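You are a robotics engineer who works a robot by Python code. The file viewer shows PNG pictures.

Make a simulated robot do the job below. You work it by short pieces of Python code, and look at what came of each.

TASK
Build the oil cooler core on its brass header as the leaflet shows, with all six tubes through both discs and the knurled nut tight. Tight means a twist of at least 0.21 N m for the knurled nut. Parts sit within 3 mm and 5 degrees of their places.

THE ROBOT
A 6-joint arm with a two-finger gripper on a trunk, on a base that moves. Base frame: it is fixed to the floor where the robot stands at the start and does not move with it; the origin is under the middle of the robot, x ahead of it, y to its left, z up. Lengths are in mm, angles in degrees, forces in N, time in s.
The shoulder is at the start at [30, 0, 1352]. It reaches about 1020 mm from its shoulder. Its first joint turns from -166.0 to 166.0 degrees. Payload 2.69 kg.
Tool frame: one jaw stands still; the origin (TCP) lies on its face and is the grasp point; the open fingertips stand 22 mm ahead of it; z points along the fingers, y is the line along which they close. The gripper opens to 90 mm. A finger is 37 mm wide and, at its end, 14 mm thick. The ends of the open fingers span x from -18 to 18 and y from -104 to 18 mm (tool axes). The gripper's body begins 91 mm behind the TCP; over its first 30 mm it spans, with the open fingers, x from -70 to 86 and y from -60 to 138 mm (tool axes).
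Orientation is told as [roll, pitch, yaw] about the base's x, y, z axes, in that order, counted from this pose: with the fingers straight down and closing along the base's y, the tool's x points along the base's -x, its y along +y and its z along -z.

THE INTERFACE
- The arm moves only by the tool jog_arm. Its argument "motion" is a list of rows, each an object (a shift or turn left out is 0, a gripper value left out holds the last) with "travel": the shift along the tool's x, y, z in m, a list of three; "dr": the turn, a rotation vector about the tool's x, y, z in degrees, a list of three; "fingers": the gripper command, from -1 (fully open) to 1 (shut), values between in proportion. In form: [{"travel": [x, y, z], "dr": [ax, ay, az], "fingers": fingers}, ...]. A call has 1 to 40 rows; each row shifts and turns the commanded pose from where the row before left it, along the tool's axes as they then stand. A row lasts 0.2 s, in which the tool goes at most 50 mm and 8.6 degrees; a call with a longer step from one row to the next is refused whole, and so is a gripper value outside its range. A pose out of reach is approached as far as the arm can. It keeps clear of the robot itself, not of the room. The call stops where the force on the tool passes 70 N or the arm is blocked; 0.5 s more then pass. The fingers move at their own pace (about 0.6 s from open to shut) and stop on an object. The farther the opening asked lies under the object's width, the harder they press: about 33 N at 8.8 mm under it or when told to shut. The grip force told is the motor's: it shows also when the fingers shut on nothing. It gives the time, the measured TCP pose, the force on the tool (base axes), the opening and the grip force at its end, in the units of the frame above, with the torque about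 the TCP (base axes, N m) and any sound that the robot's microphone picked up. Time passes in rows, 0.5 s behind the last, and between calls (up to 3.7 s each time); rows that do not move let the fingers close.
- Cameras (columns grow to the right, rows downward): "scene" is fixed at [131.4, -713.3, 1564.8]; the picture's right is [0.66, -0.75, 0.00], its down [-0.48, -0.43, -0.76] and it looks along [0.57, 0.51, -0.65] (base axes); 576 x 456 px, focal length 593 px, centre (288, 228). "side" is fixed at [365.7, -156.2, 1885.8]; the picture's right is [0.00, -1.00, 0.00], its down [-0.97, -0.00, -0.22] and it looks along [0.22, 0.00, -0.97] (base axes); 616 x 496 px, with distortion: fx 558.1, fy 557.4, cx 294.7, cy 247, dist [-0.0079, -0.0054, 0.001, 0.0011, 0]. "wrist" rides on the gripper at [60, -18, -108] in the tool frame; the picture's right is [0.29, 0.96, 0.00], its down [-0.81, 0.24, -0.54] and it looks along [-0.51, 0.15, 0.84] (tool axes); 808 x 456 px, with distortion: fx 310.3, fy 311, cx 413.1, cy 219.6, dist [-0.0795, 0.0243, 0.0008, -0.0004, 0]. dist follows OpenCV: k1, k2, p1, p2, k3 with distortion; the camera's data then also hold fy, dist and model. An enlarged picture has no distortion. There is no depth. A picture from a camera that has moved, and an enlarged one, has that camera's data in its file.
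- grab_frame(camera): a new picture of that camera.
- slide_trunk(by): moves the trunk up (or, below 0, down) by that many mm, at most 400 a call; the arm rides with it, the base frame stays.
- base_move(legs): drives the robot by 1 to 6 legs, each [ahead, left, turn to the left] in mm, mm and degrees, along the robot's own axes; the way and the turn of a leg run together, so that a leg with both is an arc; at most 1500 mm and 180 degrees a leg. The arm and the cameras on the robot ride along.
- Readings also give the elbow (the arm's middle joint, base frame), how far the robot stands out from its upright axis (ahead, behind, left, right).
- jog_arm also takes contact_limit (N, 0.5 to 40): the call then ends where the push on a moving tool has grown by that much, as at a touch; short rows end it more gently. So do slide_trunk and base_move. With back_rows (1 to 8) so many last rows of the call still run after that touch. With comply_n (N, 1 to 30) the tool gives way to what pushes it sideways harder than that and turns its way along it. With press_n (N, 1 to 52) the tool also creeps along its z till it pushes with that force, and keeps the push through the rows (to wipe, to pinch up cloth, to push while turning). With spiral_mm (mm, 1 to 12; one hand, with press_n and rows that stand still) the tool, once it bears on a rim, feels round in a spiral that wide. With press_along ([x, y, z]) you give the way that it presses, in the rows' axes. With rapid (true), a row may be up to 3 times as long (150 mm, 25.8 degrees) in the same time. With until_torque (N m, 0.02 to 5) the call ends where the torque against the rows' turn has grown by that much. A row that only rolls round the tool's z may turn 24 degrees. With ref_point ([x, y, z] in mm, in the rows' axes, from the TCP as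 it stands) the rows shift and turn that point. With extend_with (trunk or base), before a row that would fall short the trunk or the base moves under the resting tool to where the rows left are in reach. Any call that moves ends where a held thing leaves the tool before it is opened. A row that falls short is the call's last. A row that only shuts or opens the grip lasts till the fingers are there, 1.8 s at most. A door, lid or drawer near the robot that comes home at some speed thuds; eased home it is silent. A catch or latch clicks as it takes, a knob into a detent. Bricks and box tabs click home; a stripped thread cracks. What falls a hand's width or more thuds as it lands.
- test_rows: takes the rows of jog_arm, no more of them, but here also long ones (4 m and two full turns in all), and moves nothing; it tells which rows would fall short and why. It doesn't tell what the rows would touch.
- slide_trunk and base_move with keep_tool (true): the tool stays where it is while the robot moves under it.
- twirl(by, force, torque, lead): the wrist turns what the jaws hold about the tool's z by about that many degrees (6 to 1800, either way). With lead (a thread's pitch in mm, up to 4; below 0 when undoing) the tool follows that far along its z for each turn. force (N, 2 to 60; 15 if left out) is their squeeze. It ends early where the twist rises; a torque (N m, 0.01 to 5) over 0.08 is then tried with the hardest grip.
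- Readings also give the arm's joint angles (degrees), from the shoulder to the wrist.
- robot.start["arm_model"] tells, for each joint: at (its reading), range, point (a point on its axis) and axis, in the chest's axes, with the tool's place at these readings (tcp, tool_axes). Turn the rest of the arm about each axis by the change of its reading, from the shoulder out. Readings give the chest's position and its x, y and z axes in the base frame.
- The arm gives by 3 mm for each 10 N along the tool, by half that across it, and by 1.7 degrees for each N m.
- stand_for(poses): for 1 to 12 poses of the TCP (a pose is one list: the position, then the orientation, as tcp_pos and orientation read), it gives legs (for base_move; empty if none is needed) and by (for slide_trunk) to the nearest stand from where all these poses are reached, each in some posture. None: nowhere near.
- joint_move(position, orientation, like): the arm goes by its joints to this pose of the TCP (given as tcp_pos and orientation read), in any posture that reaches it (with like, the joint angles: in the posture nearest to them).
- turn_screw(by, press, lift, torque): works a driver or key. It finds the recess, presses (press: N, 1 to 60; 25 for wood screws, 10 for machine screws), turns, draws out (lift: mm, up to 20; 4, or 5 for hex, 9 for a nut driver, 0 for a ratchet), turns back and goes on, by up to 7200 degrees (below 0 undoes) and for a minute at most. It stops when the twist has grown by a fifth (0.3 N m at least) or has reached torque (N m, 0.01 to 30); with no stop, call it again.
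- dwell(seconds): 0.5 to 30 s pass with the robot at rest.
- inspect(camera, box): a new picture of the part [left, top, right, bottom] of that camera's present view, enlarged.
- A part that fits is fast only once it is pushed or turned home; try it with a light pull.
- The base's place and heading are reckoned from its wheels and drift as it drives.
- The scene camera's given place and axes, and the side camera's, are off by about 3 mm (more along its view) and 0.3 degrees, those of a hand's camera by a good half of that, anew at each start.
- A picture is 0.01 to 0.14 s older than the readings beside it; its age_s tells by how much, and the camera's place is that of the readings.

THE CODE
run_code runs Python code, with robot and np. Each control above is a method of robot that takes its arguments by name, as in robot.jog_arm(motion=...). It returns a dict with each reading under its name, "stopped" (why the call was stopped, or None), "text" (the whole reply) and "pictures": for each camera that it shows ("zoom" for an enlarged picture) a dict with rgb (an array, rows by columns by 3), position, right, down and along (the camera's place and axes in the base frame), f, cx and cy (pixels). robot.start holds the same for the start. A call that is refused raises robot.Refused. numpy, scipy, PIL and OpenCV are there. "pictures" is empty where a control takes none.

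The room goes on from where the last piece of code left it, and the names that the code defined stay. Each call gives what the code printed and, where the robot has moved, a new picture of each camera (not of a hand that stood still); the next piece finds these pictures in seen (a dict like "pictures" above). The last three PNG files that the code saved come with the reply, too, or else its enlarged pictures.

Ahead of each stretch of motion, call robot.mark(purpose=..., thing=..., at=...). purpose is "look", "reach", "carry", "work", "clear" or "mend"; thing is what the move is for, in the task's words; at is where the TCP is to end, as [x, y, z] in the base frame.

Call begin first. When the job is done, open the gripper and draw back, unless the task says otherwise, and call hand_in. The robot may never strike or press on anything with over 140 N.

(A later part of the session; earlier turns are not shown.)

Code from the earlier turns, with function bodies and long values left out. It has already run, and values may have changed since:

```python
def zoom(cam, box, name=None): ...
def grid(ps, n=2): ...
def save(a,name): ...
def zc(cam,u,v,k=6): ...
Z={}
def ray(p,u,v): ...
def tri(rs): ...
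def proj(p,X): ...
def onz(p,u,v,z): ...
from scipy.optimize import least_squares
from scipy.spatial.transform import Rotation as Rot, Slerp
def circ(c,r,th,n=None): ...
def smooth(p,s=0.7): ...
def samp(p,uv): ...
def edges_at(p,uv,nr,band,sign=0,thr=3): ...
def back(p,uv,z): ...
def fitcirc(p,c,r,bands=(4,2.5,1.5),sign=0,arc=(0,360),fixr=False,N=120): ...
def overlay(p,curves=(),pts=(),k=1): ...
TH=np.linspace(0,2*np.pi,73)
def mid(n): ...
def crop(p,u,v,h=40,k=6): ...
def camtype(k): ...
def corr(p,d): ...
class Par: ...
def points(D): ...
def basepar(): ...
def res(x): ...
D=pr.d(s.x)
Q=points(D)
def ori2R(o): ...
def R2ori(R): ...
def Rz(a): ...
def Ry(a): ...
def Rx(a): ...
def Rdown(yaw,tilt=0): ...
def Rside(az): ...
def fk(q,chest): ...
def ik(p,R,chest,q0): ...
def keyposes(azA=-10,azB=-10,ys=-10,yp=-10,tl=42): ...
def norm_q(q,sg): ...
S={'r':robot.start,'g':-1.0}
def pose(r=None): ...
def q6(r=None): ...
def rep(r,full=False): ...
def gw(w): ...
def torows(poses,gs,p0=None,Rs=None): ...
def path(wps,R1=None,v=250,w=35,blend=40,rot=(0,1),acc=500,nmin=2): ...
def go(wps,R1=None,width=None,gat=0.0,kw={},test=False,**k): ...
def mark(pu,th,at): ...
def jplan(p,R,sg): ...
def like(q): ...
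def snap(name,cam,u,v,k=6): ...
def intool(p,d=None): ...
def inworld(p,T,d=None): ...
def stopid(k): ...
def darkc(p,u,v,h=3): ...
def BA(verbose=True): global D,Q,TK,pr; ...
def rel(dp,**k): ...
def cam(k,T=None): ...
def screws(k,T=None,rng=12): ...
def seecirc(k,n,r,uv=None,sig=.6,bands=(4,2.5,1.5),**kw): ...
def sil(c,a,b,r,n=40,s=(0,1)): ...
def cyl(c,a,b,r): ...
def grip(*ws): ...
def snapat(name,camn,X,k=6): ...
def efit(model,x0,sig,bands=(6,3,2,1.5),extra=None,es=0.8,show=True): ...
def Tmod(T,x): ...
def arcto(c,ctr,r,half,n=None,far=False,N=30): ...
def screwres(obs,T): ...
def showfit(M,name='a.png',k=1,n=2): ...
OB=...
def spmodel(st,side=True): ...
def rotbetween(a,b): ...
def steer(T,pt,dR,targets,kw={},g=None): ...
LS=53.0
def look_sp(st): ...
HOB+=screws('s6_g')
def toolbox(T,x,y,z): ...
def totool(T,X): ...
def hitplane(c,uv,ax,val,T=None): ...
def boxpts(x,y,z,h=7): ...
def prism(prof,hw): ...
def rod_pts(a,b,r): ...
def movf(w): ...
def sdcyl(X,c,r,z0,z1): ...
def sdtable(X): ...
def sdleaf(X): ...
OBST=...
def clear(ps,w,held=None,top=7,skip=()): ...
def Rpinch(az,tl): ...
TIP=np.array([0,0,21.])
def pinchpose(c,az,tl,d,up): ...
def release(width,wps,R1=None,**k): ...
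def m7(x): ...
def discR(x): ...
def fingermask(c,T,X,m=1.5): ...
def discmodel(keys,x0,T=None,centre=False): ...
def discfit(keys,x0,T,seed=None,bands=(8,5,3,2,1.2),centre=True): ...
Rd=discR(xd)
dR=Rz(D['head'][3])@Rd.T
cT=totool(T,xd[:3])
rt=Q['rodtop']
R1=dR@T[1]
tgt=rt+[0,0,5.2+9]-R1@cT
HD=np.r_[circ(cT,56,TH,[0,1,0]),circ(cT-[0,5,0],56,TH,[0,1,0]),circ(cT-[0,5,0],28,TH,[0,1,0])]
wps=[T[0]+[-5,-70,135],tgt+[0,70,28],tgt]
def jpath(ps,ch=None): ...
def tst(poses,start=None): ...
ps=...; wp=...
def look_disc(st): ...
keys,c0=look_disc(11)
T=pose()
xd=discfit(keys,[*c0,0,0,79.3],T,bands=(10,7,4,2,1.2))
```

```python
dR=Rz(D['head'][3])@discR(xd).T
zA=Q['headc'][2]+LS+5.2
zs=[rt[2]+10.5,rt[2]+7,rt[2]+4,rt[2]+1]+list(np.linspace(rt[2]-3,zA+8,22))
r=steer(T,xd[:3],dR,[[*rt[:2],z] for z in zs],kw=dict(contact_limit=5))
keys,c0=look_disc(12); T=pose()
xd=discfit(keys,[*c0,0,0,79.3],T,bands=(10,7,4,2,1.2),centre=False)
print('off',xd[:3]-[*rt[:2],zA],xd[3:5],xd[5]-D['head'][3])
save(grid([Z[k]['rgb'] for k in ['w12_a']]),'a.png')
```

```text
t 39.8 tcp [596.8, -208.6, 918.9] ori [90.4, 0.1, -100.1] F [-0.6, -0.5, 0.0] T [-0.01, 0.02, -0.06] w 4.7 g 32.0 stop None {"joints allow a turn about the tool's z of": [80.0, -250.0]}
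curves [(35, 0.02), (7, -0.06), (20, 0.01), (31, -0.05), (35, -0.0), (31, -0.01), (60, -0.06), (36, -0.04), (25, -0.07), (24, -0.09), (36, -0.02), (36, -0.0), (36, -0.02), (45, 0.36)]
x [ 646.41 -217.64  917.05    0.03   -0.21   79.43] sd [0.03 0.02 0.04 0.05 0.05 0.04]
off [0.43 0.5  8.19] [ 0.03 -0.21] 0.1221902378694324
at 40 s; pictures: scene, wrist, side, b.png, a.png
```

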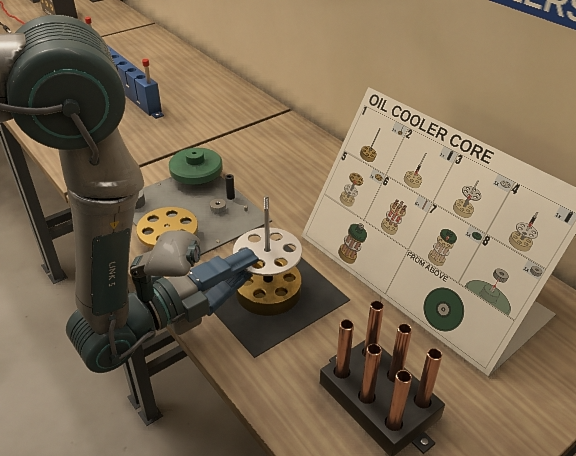

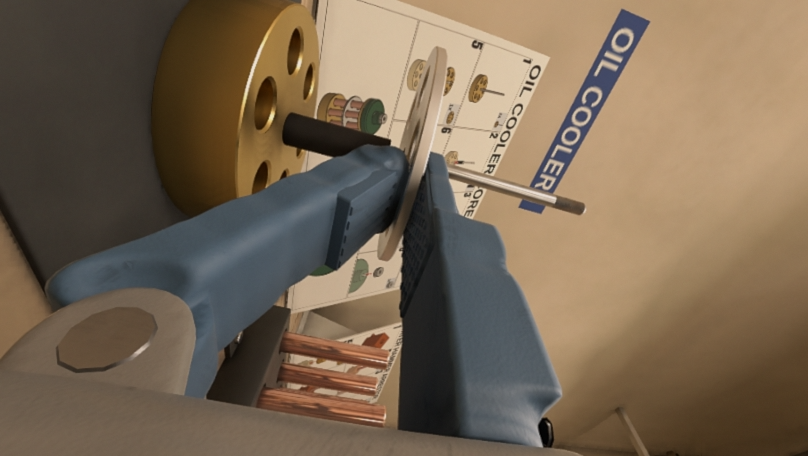

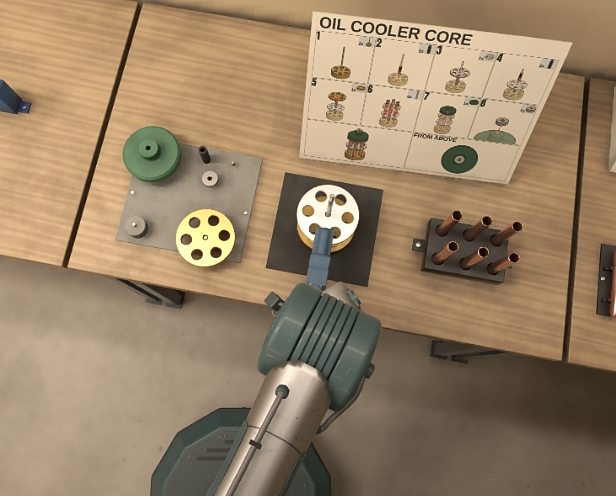

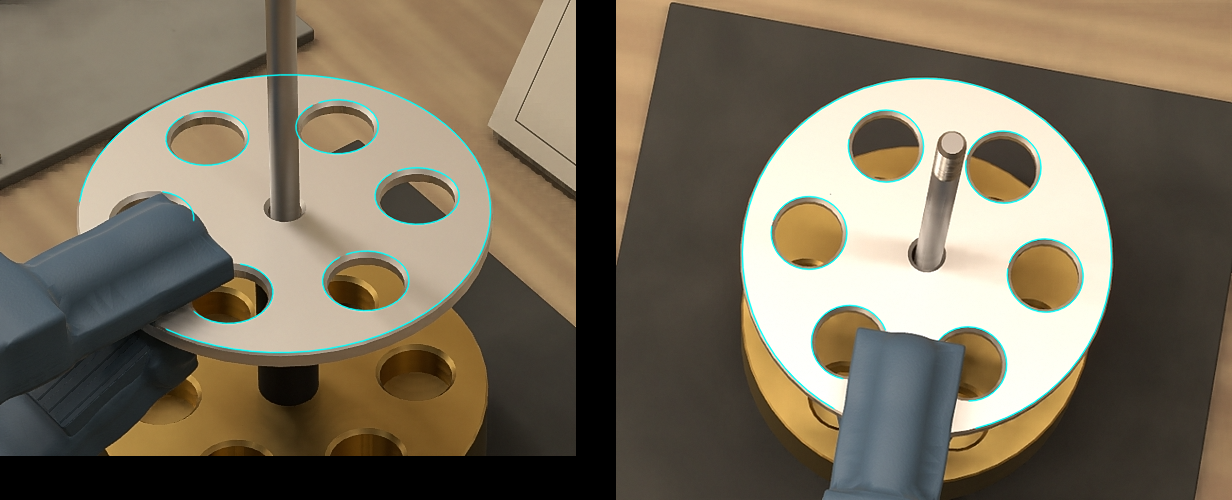

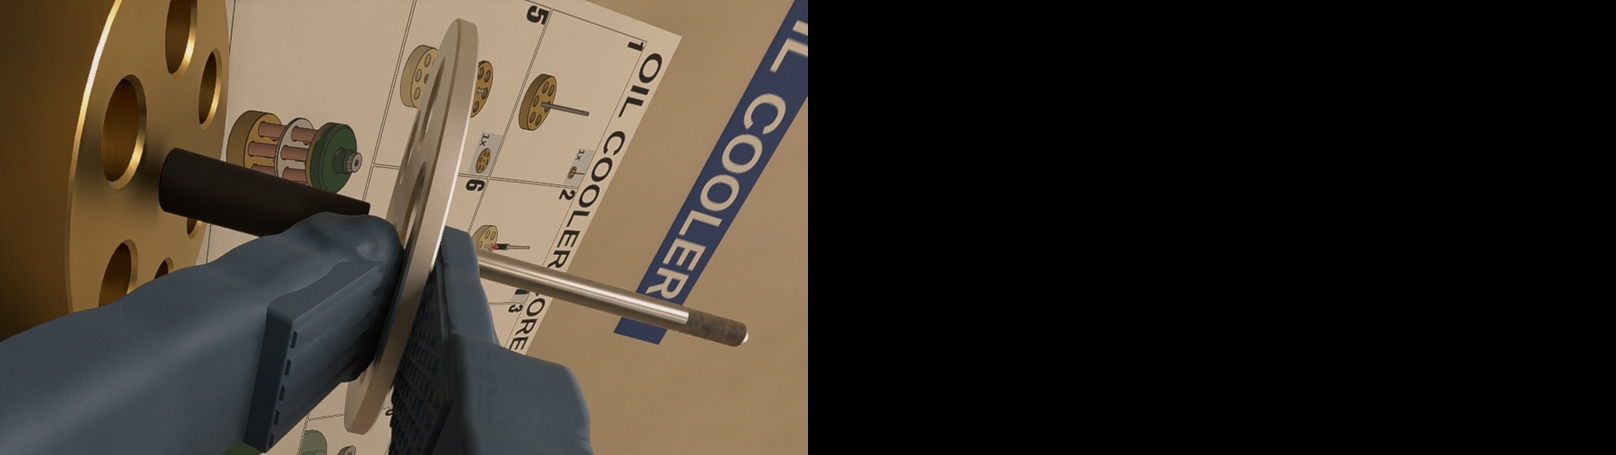

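```python
r=steer(T,xd[:3],Rz(D['head'][3])@discR(xd).T,[[*rt[:2],zA+z] for z in (5.5,3,1.5,0.5,0)],kw=dict(contact_limit=3))
keys,c0=look_disc(13); T=pose()
xd=discfit(keys,[*c0,0,0,79.3],T,bands=(10,7,4,2,1.2),centre=False)
print('off',xd[:3]-[*rt[:2],zA],xd[3:5],xd[5]-D['head'][3])
OBST['alu']=(Q['headc'],56,zA-5.2,zA)
def retreat_pinch(az=-10.1):
    p,R=pose(); tip=p+R@TIP; h=Rz(az); ps=[]
    for b,u,tl in((0,2,0.5),(3,4,2),(11,5,4),(24,6,7),(38,8,11),(48,12,14)):
        Rn=h@Ry(tl)@h.T@R; ps.append((tip+h@[-b,0,u]-Rn@TIP,Rn))
    return ps
ps=retreat_pinch(); print(tst(ps)); clear([(a-[0,0,1.8],b) for a,b in ps],20,top=4); print(jpath(ps).round(1))
```

```text
t 41.0 tcp [595.9, -209.1, 910.2] ori [90.0, -0.2, -100.1] F [-0.7, 0.0, -1.7] T [0.0, 0.02, -0.01] w 4.7 g 31.8 stop None {"joints allow a turn about the tool's z of": [80.0, -250.0]}
curves [(35, 0.02), (4, 0.25), (21, 0.04), (32, 0.02), (34, -0.06), (29, 0.04), (60, -0.12), (36, -0.03), (25, -0.1), (24, -0.06), (36, -0.01), (36, -0.03), (36, -0.07), (43, 0.32)]
x [ 646.17 -217.94  909.25   -0.26    0.26   79.38] sd [0.03 0.02 0.04 0.05 0.05 0.04]
off [0.19 0.2  0.38] [-0.26  0.26] 0.07276820923395633
every row is in reach
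6 rows; [(1.5, ('fix', 'alu'), 0), (10.0, ('mov', 'alu'), 3), (15.8, ('mov', 'head'), 0), (22.3, ('fix', 'sp_lo'), 0)]
[[  26.9   93.5   97.8  -17.1 -100.2   86.6    0. ]
 [  27.1   92.3   99.6  -17.2  -99.3   86.4    0. ]
 [  27.4   91.1  102.2  -17.5  -98.5   86.     0. ]
 [  28.    89.3  105.9  -17.9  -97.3   85.3    0. ]
 [  28.6   86.7  110.2  -18.2  -95.    84.6    0. ]
 [  29.    84.5  113.5  -18.3  -93.    84.2    0. ]]
at 41 s; pictures: scene, wrist, side, b.png
```

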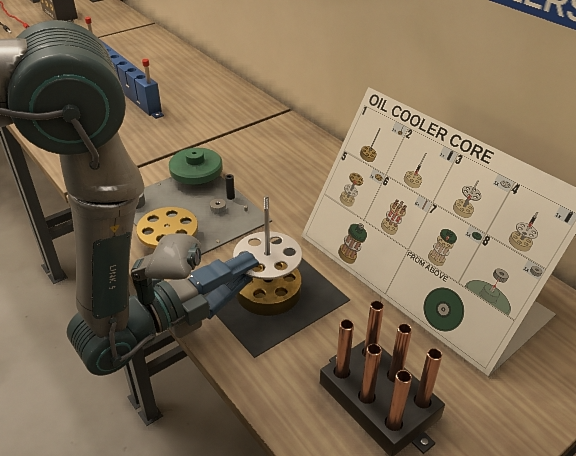

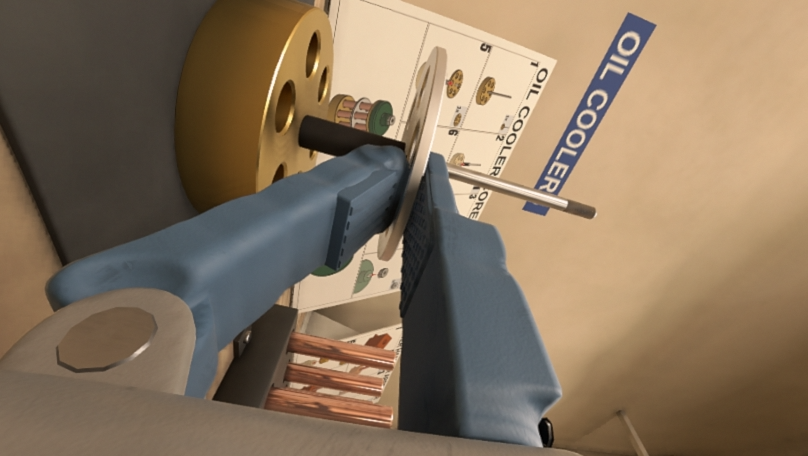

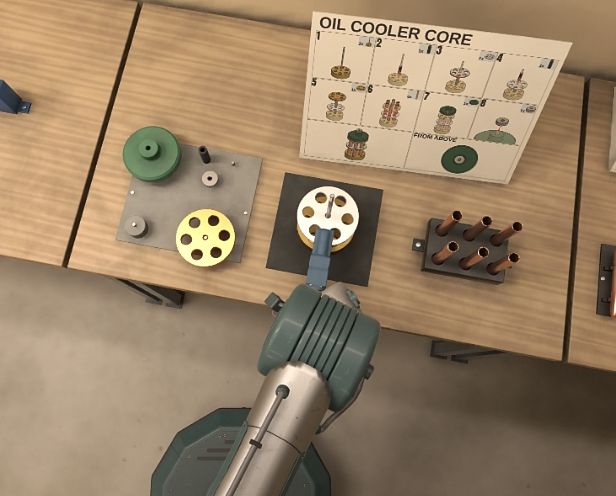

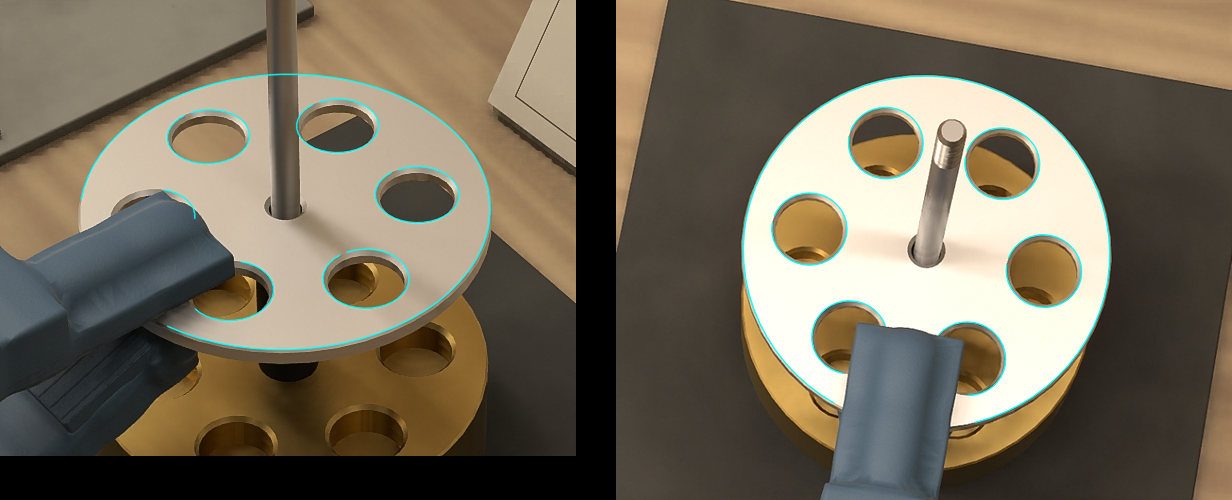

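```python
mark('clear','silver disc',ps[-1][0])
r=rep(robot.jog_arm(motion=[{'fingers':gw(20)}]+torows(ps,[None]*len(ps))))
c0=np.array([*rt[:2],zA]); snapat('s14_g','scene',c0-[0,0,15]); snapat('d14_g','side',c0)
xd=discfit(['s14_g','d14_g'],[*c0,0,0,79.3],None,bands=(10,7,4,2,1.2),centre=False)
print('off',xd[:3]-c0,xd[3:5],xd[5]-D['head'][3]); XA=xd.copy()
Rg1=Rdown(-2,42)
pre=Q['sp1']-Rg1@(np.array([-6,-13,5.3])+[0,0,42])
p,R=pose(); wp=[p+[-5,110,55],pre-Rg1[:,2]*60,pre]
ps=go(wp,Rg1,blend=[70,50],rot=(0,.85),w=42,test=True); clear(ps,30,top=6); print(jpath(ps).round())
clear([(pre,Rg1),(Q['sp1']-Rg1@[-6,-9.3,5.3],Rg1)],30)
```

```text
t 43.6 tcp [549.2, -200.4, 928.3] ori [76.2, -0.1, -100.1] F [0.9, -0.3, 0.0] T [0.05, 0.0, -0.02] w 20.0 g 0.1 stop None {"joints allow a turn about the tool's z of": [80.0, -250.0]}
curves [(36, 0.03), (32, -0.08), (32, 0.0), (33, 0.03), (34, -0.06), (31, 0.07), (67, -0.15), (36, -0.06), (36, -0.1), (36, -0.08), (36, -0.01), (35, -0.01), (36, 0.0), (55, 0.25)]
x [ 645.83 -218.73  908.92   -0.05    0.04   79.48] sd [0.02 0.02 0.04 0.05 0.05 0.03]
off [-0.14 -0.59  0.05] [-0.05  0.04] 0.16639228097564285
20 every row is in reach
20 rows; [(23.1, ('fix', 'sp1'), 19), (27.2, ('fix', 'alu'), 0), (28.7, ('mov', 'sp1'), 19), (30.3, ('fix', 'cap'), 19), (34.8, ('mov', 'alu'), 0), (41.6, ('mov', 'nut'), 19)]
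[[ 29.  84. 114. -18. -93.  84.   0.]
 [ 28.  84. 115. -19. -93.  82.   0.]
 [ 27.  83. 116. -19. -92.  79.   0.]
 [ 26.  81. 118. -19. -92.  74.   0.]
 [ 24.  79. 121. -19. -90.  69.   0.]
 [ 22.  76. 124. -18. -88.  63.   0.]
 [ 18.  73. 125. -16. -84.  57.   0.]
 [ 14.  71. 125. -14. -79.  51.   0.]
 [ 11.  68. 124. -12. -72.  45.   0.]
 [  8.  67. 121. -10. -65.  39.   0.]
 [  5.  66. 118.  -8. -57.  33.   0.]
 [  3.  65. 114.  -5. -50.  26.   0.]
 [  0.  65. 109.  -2. -42.  18.   0.]
 [ -2.  66. 104.   2. -34.   8.   0.]
 [ -4.  67.  98.   8. -28.  -3.   0.]
 [ -4.  70.  94.   9. -26.  -4.   0.]
 [ -4.  72.  91.  10. -25.  -4.   0.]
 [ -4.  73.  88.  10. -24.  -5.   0.]
 [ -4.  74.  87.  10. -23.  -5.   0.]
 [ -4.  74.  86.  10. -23.  -5.   0.]]
2 rows; [(0.8, ('fix', 'sp1'), 1), (12.1, ('mov', 'sp1'), 1), (22.2, ('mov', 'nut'), 1), (22.4, ('fix', 'cap'), 1), (25.6, ('cam', 'brass'), 1), (27.4, ('fix', 'nut'), 1), (30.2, ('fix', 'table'), 1)]
at 44 s; pictures: scene, wrist, side, b.png
```

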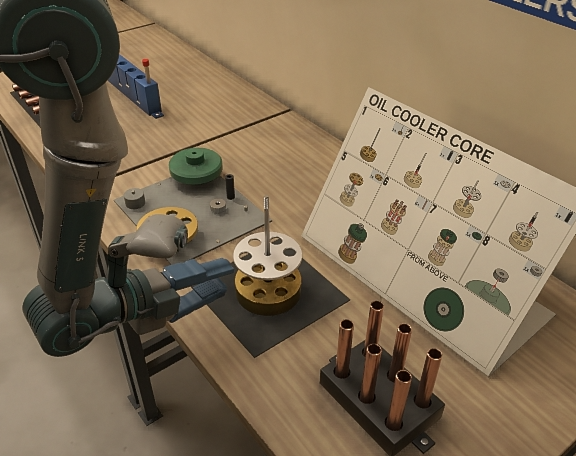

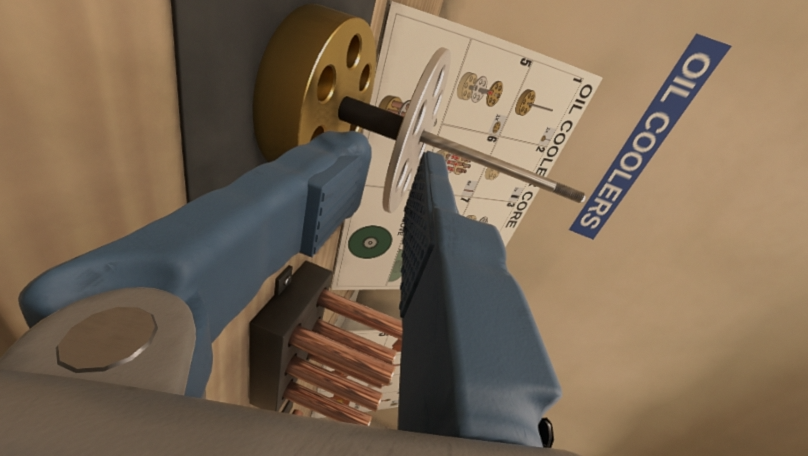

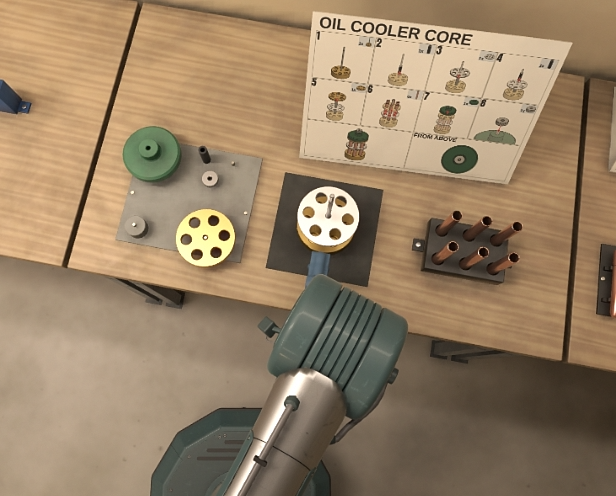

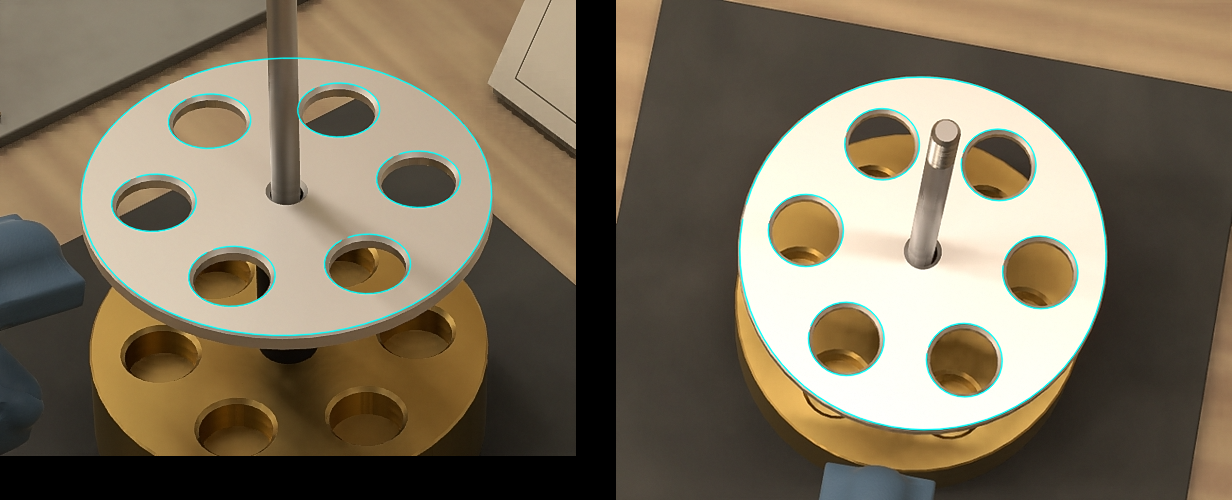

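```python
mark('reach','second spacer',Q['sp1']-Rg1@[-6,-9.1,5.3])
r=go(wp,Rg1,blend=[70,50],rot=(0,.85),w=42,width=30,gat=.3)
p,R=pose()
snapat('w15_a','wrist',(Q['sp1']+Q['nutc'])/2,2.5); snapat('s15_g','scene',p+R@[0,-60,-112])
HOB+=screws('s15_g',rng=16)
T0=pose(); x=least_squares(lambda x:np.r_[screwres(HOB[-4:],Tmod(T0,x)),x/np.array([1.5]*3+[.2]*3)],np.zeros(6)).x; TK['15']=Tmod(T0,x)
OB+=[seecirc('w15_a','nutc',15.68,bands=(7,4,2,1.5)),seecirc('w15_a','sp1',8.5,bands=(6,4,2,1.5),sig=1)]
BA(False); T=TK['15']; print(D['T15'],totool(T,Q['sp1']),Q['rodtop'])
c=cam('w15_a'); save(overlay(c,cyl(c,Q['sp1']-[0,0,.5],Q['sp1']-[0,0,52.5],8.47)+[circ(Q['nutc'],15.68,TH)]),'a.png')
```

```text
t 48.8 tcp [753.5, 35.0, 905.9] ori [-0.2, -41.9, -2.1] F [0.1, 1.0, 0.5] T [0.0, -0.02, -0.01] w 29.8 g 0.0 stop None {"joints allow a turn about the tool's z of": [180.0, -160.0]}
screws s15_g shift [-1.  5.] local [[-0.2, 0.1], [-0.4, -0.1], [0.0, 0.0], [0.0, -0.2]] score [0.33 0.32 0.34 0.3 ]
w15_a nutc [ 0.1  -0.36  0.  ] 15.61 [410.87  77.25] 0.19 97
w15_a sp1 [ 0.22 -0.3   0.  ] 8.73 [397.61 379.79] 0.47 111
rms 0.26723603948626073
[-0.41  0.25 -1.22  0.05 -0.02  0.05] [ -6.88 -13.57  45.3 ] [ 645.97 -218.19 1026.06]
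at 49 s; pictures: scene, wrist, side, a.png
```

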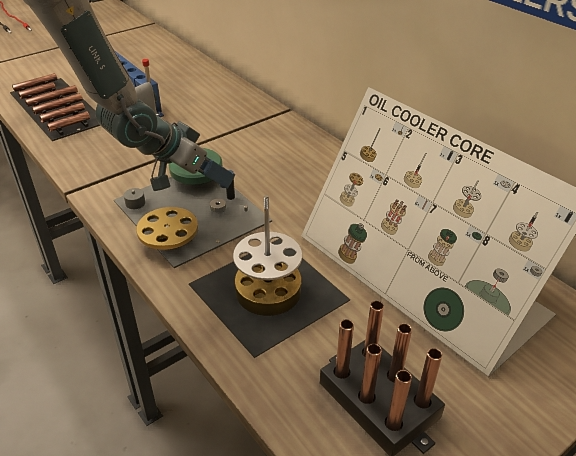

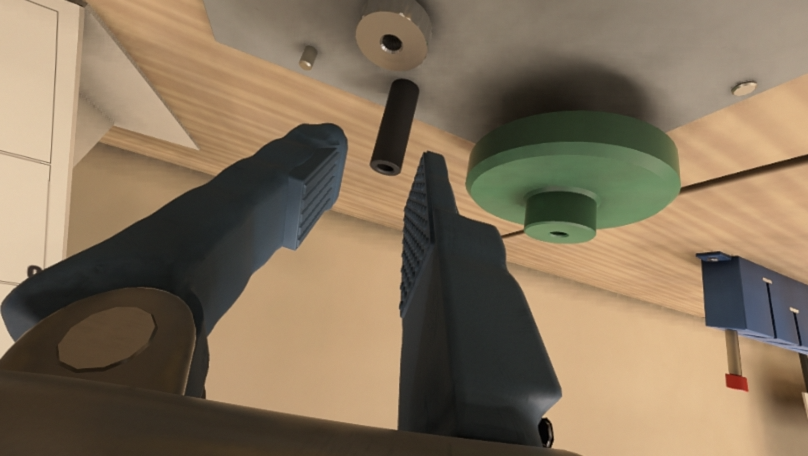

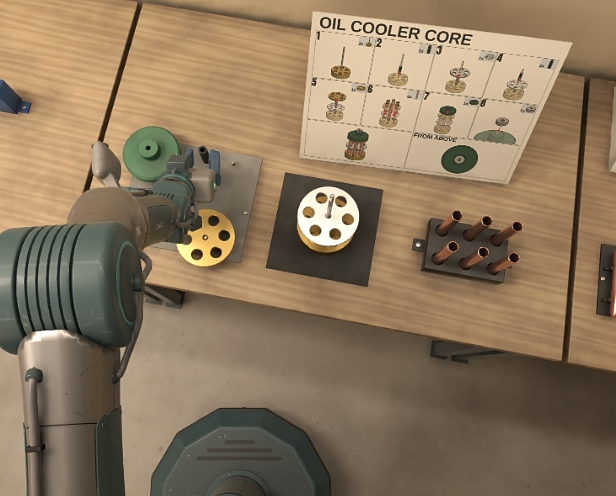

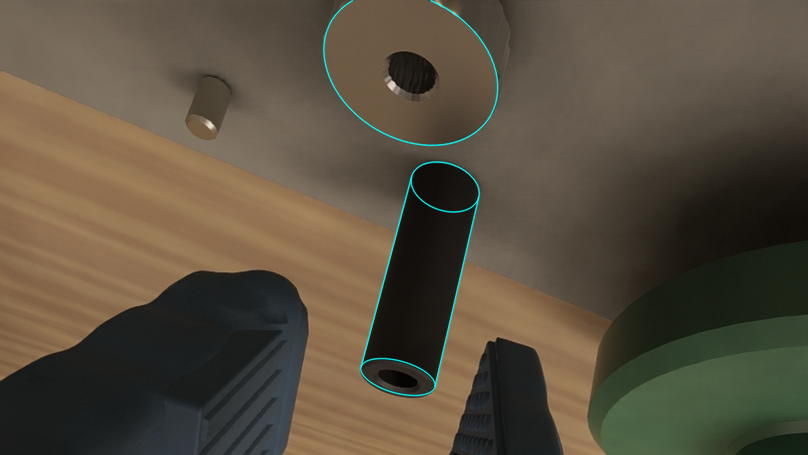

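```python
dp=Q['sp1']-T[1]@[-6.5,-9.5,5.0]-T[0]
r=rel(dp,v=120)
r=grip(20,6)
if 14<r['gripper_width']<17.5:
    OBST.pop('sp1')
    p,R=pose(); R1=Rz(-17)@R; rt=Q['rodtop']
    tgt=rt+[0,0,8+LS]-R1@[-6.6,-8.8,4.6]-D['T15'][:3]
    mark('carry','second spacer',np.array([*rt[:2],zA+LS])-R1@[-6.6,-8.8,4.6])
    r=go([p+[0,0,110],tgt+[35,50,22],tgt],R1,blend=[70,35])
    p,R=pose()
    snapat('w16_a','wrist',rt+[0,0,15],2); snapat('s16_g','scene',p+R@[0,-60,-112]); snapat('s16_r','scene',rt+[0,0,10]); snapat('d16_g','side',rt); snapat('w16_r','wrist',rt-[0,0,3],6); snapat('w16_b','wrist',Q['nutc'],4)
    HOB+=screws('s16_g',rng=16)
    T0=pose(); x=least_squares(lambda x:np.r_[screwres(HOB[-4:],Tmod(T0,x)),x/np.array([1.5]*3+[.2]*3)],np.zeros(6)).x; TK['16']=Tmod(T0,x)
    c=cam('w16_r'); c2=cam('w16_b'); save(grid([overlay(c,[circ(rt,3,TH)]),overlay(c2,[circ(Q['nutc'],15.68,TH)]),Z['w16_a']['rgb'],Z['s16_r']['rgb']]),'a.png')
```

```text
t 49.8 tcp [780.9, 30.0, 876.2] ori [-0.2, -41.9, -2.1] F [-0.5, -0.6, -0.4] T [-0.02, 0.05, 0.04] w 29.8 g 0.1 stop None {"joints allow a turn about the tool's z of": [180.0, -160.0]}
t 50.7 tcp [781.1, 29.7, 876.0] ori [0.0, -42.0, -2.2] F [-0.1, -0.2, 0.5] T [0.03, 0.0, 0.01] w 15.4 g 31.3 stop None {'mean force': [0.01, -0.08, 0.28], "joints allow a turn about the tool's z of": [180.0, -160.0]}
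t 54.3 tcp [640.1, -208.7, 1087.1] ori [-0.4, -42.0, -18.8] F [0.6, 1.5, 0.8] T [0.02, -0.03, -0.01] w 15.4 g 31.1 stop None {"joints allow a turn about the tool's z of": [170.0, -170.0]}
screws s16_g shift [ 1. -2.] local [[0.3, 0.0], [0.2, -0.1], [0.1, -0.2], [-0.1, -0.3]] score [0.31 0.31 0.34 0.29]
at 54 s; pictures: scene, wrist, side, a.png
```

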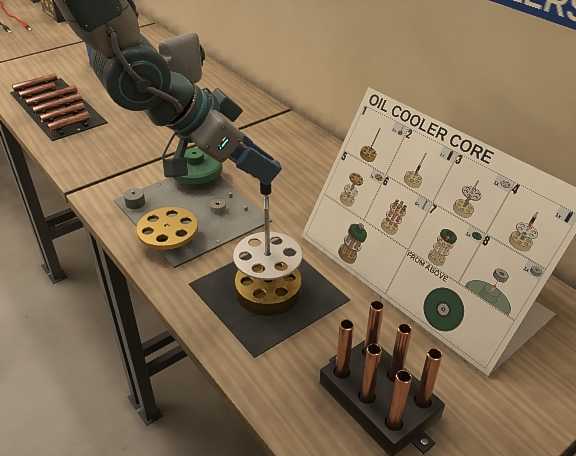

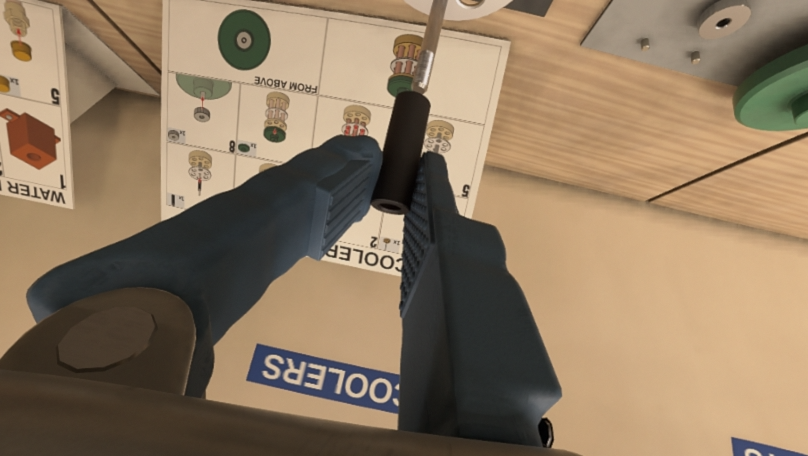

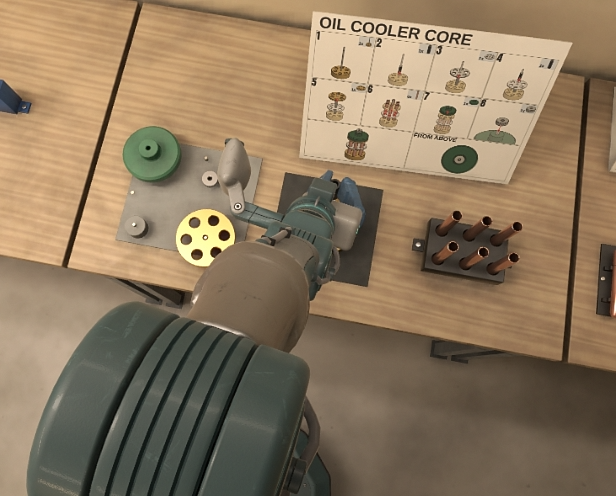

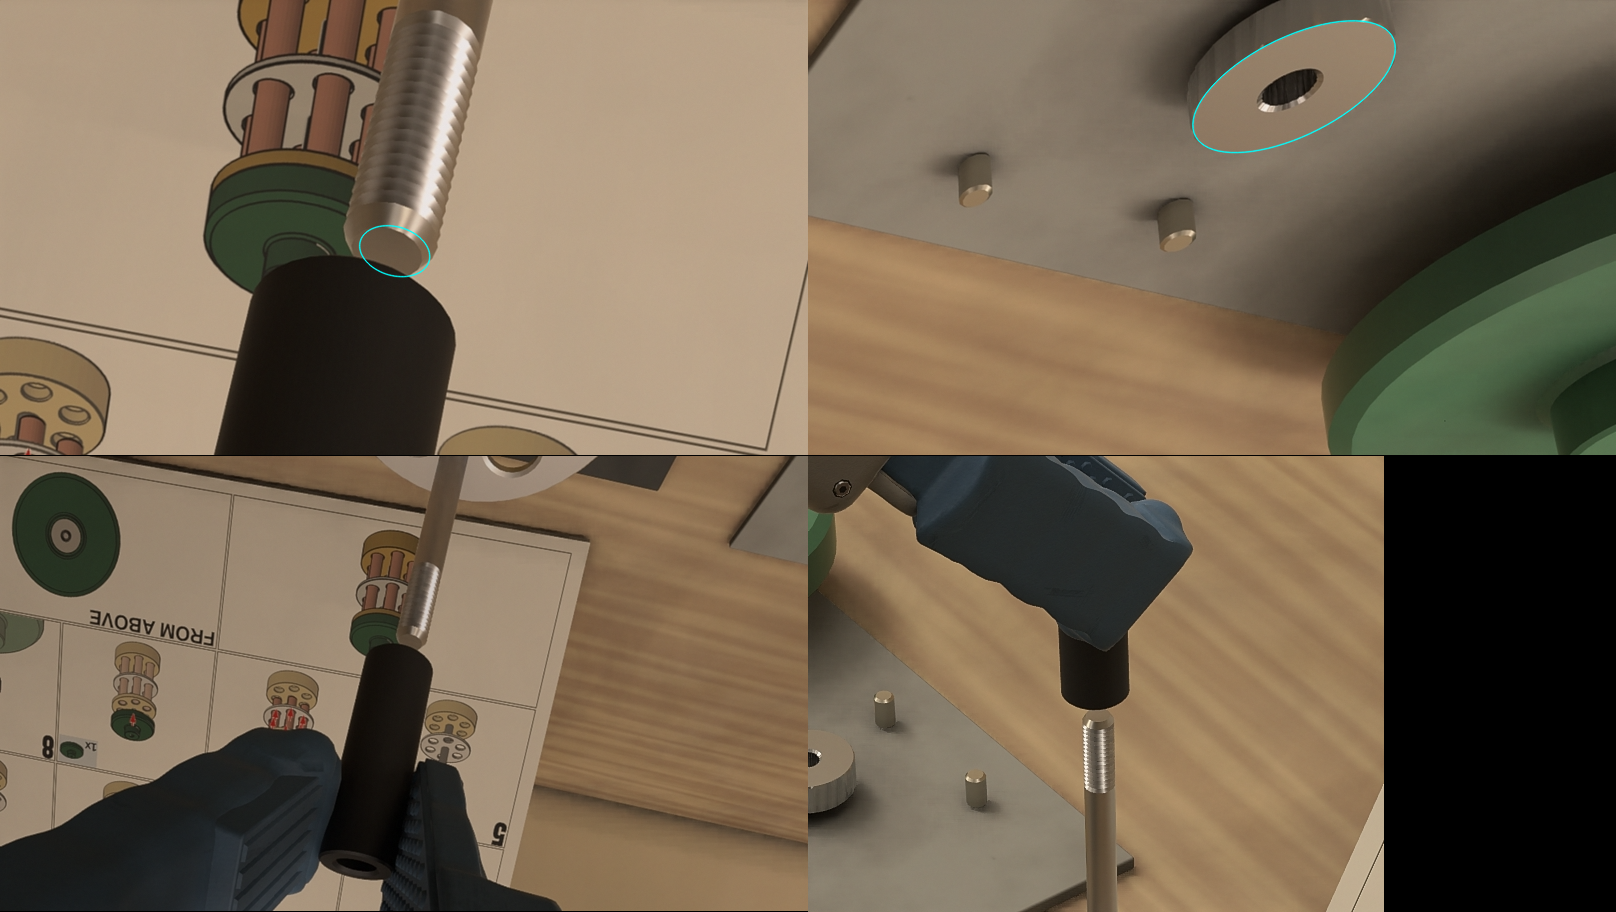

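```python
OB+=[seecirc('w16_b','nutc',15.68,bands=(5,3,1.5)),seecirc('w16_r','rodtop',3.0,bands=(7,4,2),sig=1,fixr=True)]
BA(False); T=TK['16']; rt=Q['rodtop']; print(D['T16'])
top0=T[0]+T[1]@[-6.3,-8.6,4.8]
m=spmodel(16); x=efit(m,[*top0,*top0[:2],53.2,8.47],[2,2,2,2,2,.3,.05],bands=(9,5,3,1.5))
print('top off',x[:2]-rt[:2],'bottom off',x[3:5]-rt[:2],'gap',x[2]-x[5]-rt[2])
c=cam('w16_r'); showfit(m(x)+[(c,circ(rt,3,TH))])
```

```text
w16_b nutc [-0.    0.01  0.  ] 15.61 [481.75  90.51] 0.15 103
w16_r rodtop [ 0.28 -0.72  0.  ] 3.0 [386.68 253.35] 0.29 76
rms 0.2637223060596591
[ 0.81  0.63 -0.17  0.09  0.03 -0.06]
curves [(40, -0.05), (40, 0.05), (40, 0.01), (40, -0.05), (30, 0.07), (30, -0.16), (29, 0.02), (29, 0.04)]
x [ 644.15 -218.3  1088.06  644.2  -219.17   53.21    8.45] sd [0.06 0.07 0.04 0.04 0.03 0.06 0.01]
top off [-1.69 -0.01] bottom off [-1.64 -0.88] gap 8.750423652052632
at 54 s; pictures: a.png
```

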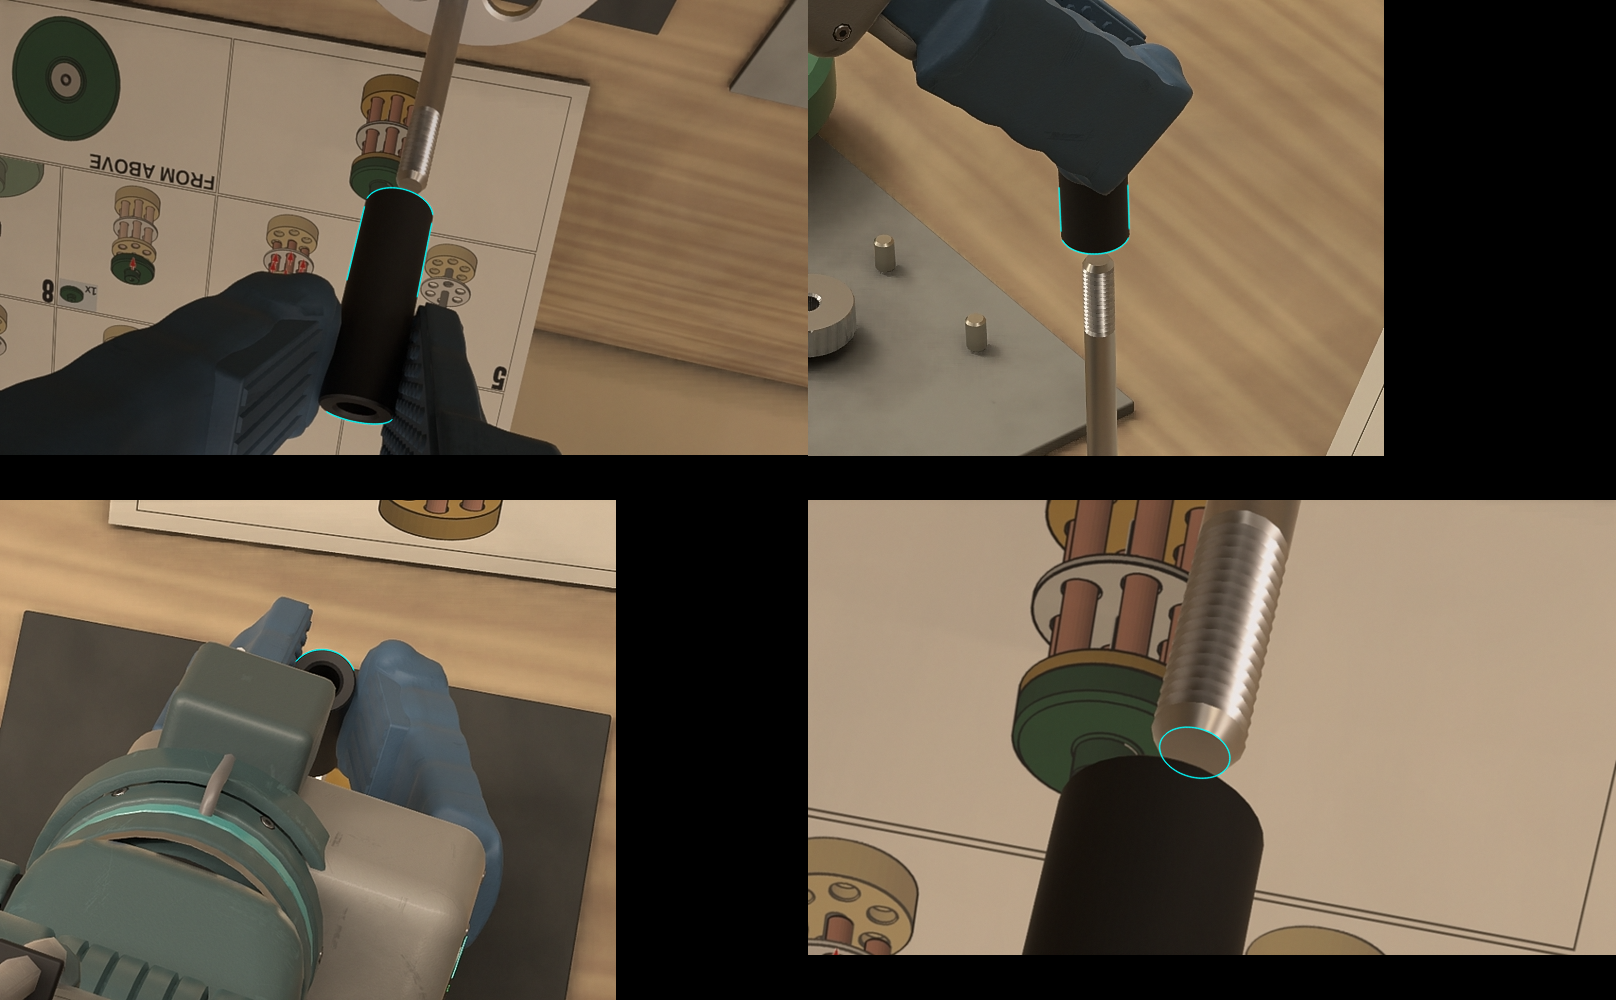

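```python
zA=Q['headc'][2]+58.25
a=x[:3]; b=np.array([x[3],x[4],x[2]-x[5]]); HELD=[totool(T,a),totool(T,b)]
zs=[rt[2]+6,rt[2]+3,rt[2]]+list(np.linspace(rt[2]-4,zA+0.9,24))
r=steer(T,b,rotbetween(a-b,[0,0,1]),[[rt[0]+.2,rt[1],z] for z in zs],kw=dict(contact_limit=6))
p,R=pose(); snapat('s17_g','scene',p+R@[0,-60,-112]); snapat('s17_r','scene',np.array([*rt[:2],zA+10])); snapat('w17_a','wrist',np.array([*rt[:2],zA]),2)
sc=screws('s17_g',rng=16); T0=pose(); x=least_squares(lambda x:np.r_[screwres(sc,Tmod(T0,x)),x/np.array([1.5]*3+[.2]*3)],np.zeros(6)).x; T=Tmod(T0,x)
print(T[0]+T[1]@HELD[1]-[*rt[:2],zA])
save(grid([Z[k]['rgb'] for k in ('w17_a','s17_r')]),'a.png')
```

```text
t 60.1 tcp [642.8, -208.3, 963.5] ori [1.0, -41.6, -19.8] F [-1.0, -1.4, 0.4] T [-0.06, 0.03, -0.02] w 15.4 g 31.8 stop None {"joints allow a turn about the tool's z of": [170.0, -170.0]}
screws s17_g shift [-1.5 -3. ] local [[0.0, 0.0], [-0.1, -0.1], [-0.1, 0.1], [-0.2, -0.2]] score [0.32 0.3  0.34 0.27]
[0.41 0.66 2.6 ]
at 60 s; pictures: scene, wrist, side, a.png
```

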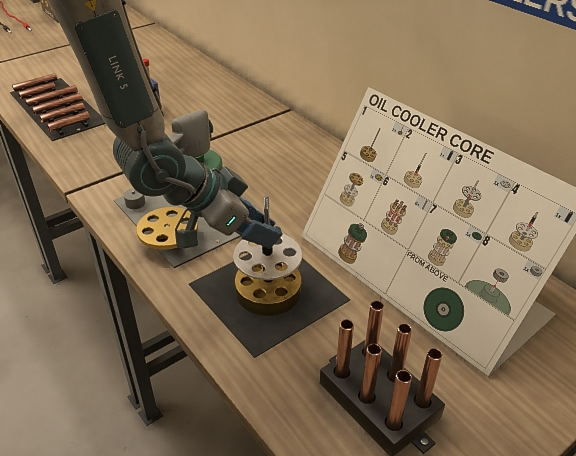

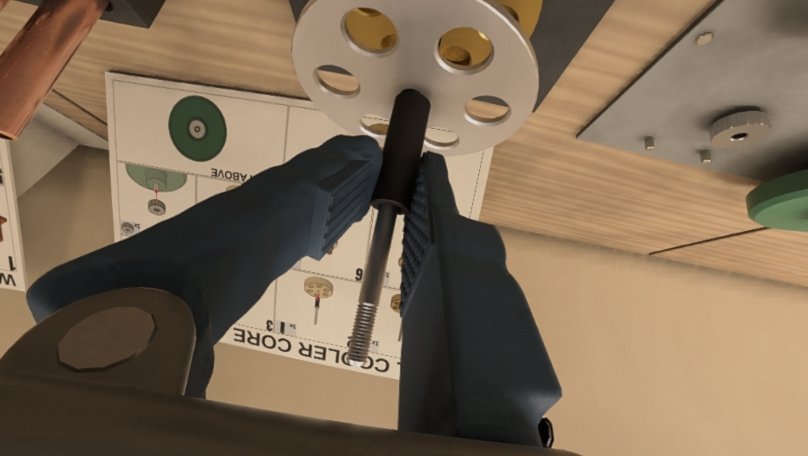

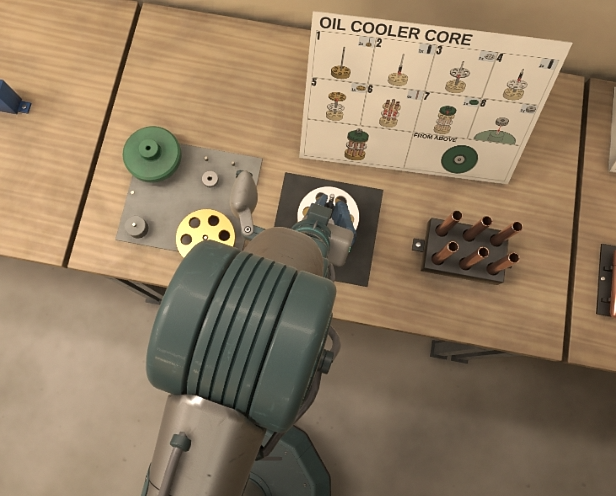

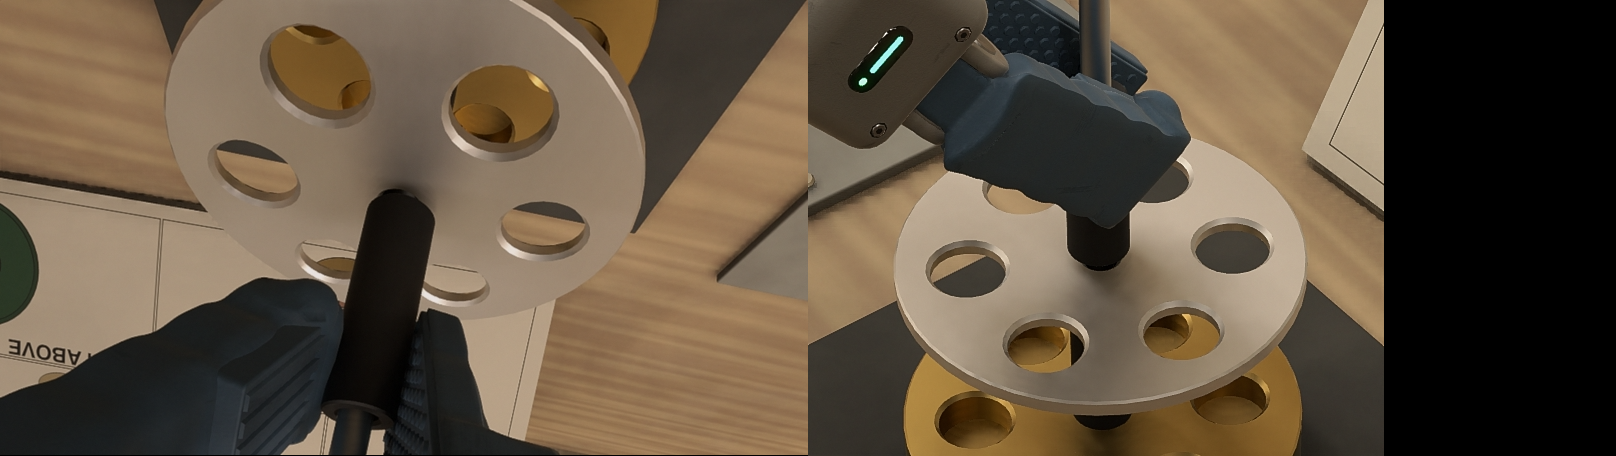

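```python
r=rel([-.2,-.4,-2.6],kw=dict(contact_limit=3))
p,R=pose(); h=Rz(-19.5); b1=p+h@[-55,4,12]
mark('clear','second spacer',b1)
r=release(27,[p+h@[-10,3,3],b1],blend=6)
OBST['sp_lo']=(Q['headc'],8.5,850,zA+53.1)
preB,RB=pinchpose(Q['brassc'],6.3,16,70,5)
wps=[b1+[-45,55,-10],preB-Rz(6.3)@[14,8,-14],preB]
ps=go(wps,RB,blend=[45,22],rot=(0,.85),w=42,test=True); clear(ps,[27]*6+[18]*(len(ps)-6),top=4); print(jpath(ps).round())
fin=[pinchpose(Q['brassc'],6.3,16,d,u) for d,u in((70,3),(55,2),(28,1))]
clear(fin,18); print(jpath(fin).round())
c0=np.array([*rt[:2],zA]); snapat('s18_g','scene',c0+[0,0,5]); snapat('d18_g','side',c0)
xd=discfit(['s18_g'],[*c0,0,0,79.3],None,bands=(5,3,2,1.2),centre=False)
```

```text
t 60.8 tcp [643.4, -209.7, 961.6] ori [1.0, -41.6, -19.9] F [-0.8, -1.2, 0.2] T [-0.02, 0.06, -0.01] w 15.4 g 31.2 stop None {"joints allow a turn about the tool's z of": [170.0, -170.0]}
t 62.6 tcp [591.5, -186.6, 975.0] ori [1.3, -41.5, -19.8] F [0.8, -0.2, 1.1] T [-0.01, -0.01, -0.01] w 26.5 g 0.0 stop None {"joints allow a turn about the tool's z of": [170.0, -170.0]}
17 every row is in reach
17 rows; [(12.0, ('mov', 'table'), 16), (15.1, ('fix', 'brass'), 16), (24.8, ('mov', 'brass'), 16), (31.6, ('fix', 'sp_lo'), 0)]
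[[  19.   59.  117.   -2.  -38.    3.    0.]
 [  19.   60.  118.   -4.  -39.    6.    0.]
 [  19.   60.  119.   -7.  -42.   12.    0.]
 [  20.   61.  121.  -11.  -45.   19.    0.]
 [  20.   62.  123.  -14.  -50.   27.    0.]
 [  21.   64.  124.  -18.  -57.   35.    0.]
 [  21.   67.  125.  -20.  -63.   42.    0.]
 [  20.   71.  125.  -21.  -70.   49.    0.]
 [  19.   75.  124.  -22.  -77.   56.    0.]
 [  18.   79.  123.  -22.  -84.   62.    0.]
 [  16.   84.  121.  -21.  -90.   69.    0.]
 [  13.   88.  119.  -19.  -97.   77.    0.]
 [  10.   91.  117.  -16. -101.   83.    0.]
 [   7.   92.  116.  -13. -101.   84.    0.]
 [   6.   93.  114.  -12. -101.   84.    0.]
 [   5.   93.  113.  -11. -100.   85.    0.]
 [   5.   94.  113.  -11. -100.   85.    0.]]
3 rows; [(1.3, ('fix', 'brass'), 2), (4.4, ('mov', 'brass'), 2), (8.0, ('mov', 'table'), 2), (12.2, ('fix', 'pedB'), 2), (16.2, ('mov', 'pedB'), 2), (41.0, ('fix', 'table'), 2), (41.8, ('servo', 'table'), 2)]
[[   5.   94.  113.  -11. -100.   85.    0.]
 [   4.   93.  111.  -10.  -98.   86.    0.]
 [   4.   92.  108.  -10.  -94.   87.    0.]]
curves [(23, 0.0), (17, -0.07), (33, 0.04), (33, 0.13), (33, -0.0), (23, 0.04), (56, -0.1)]
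x [ 646.14 -218.45  908.66   -0.01    0.01   79.45] sd [0.43 0.41 0.55 0.07 0.07 0.06]
at 63 s; pictures: scene, wrist, side, b.png
```

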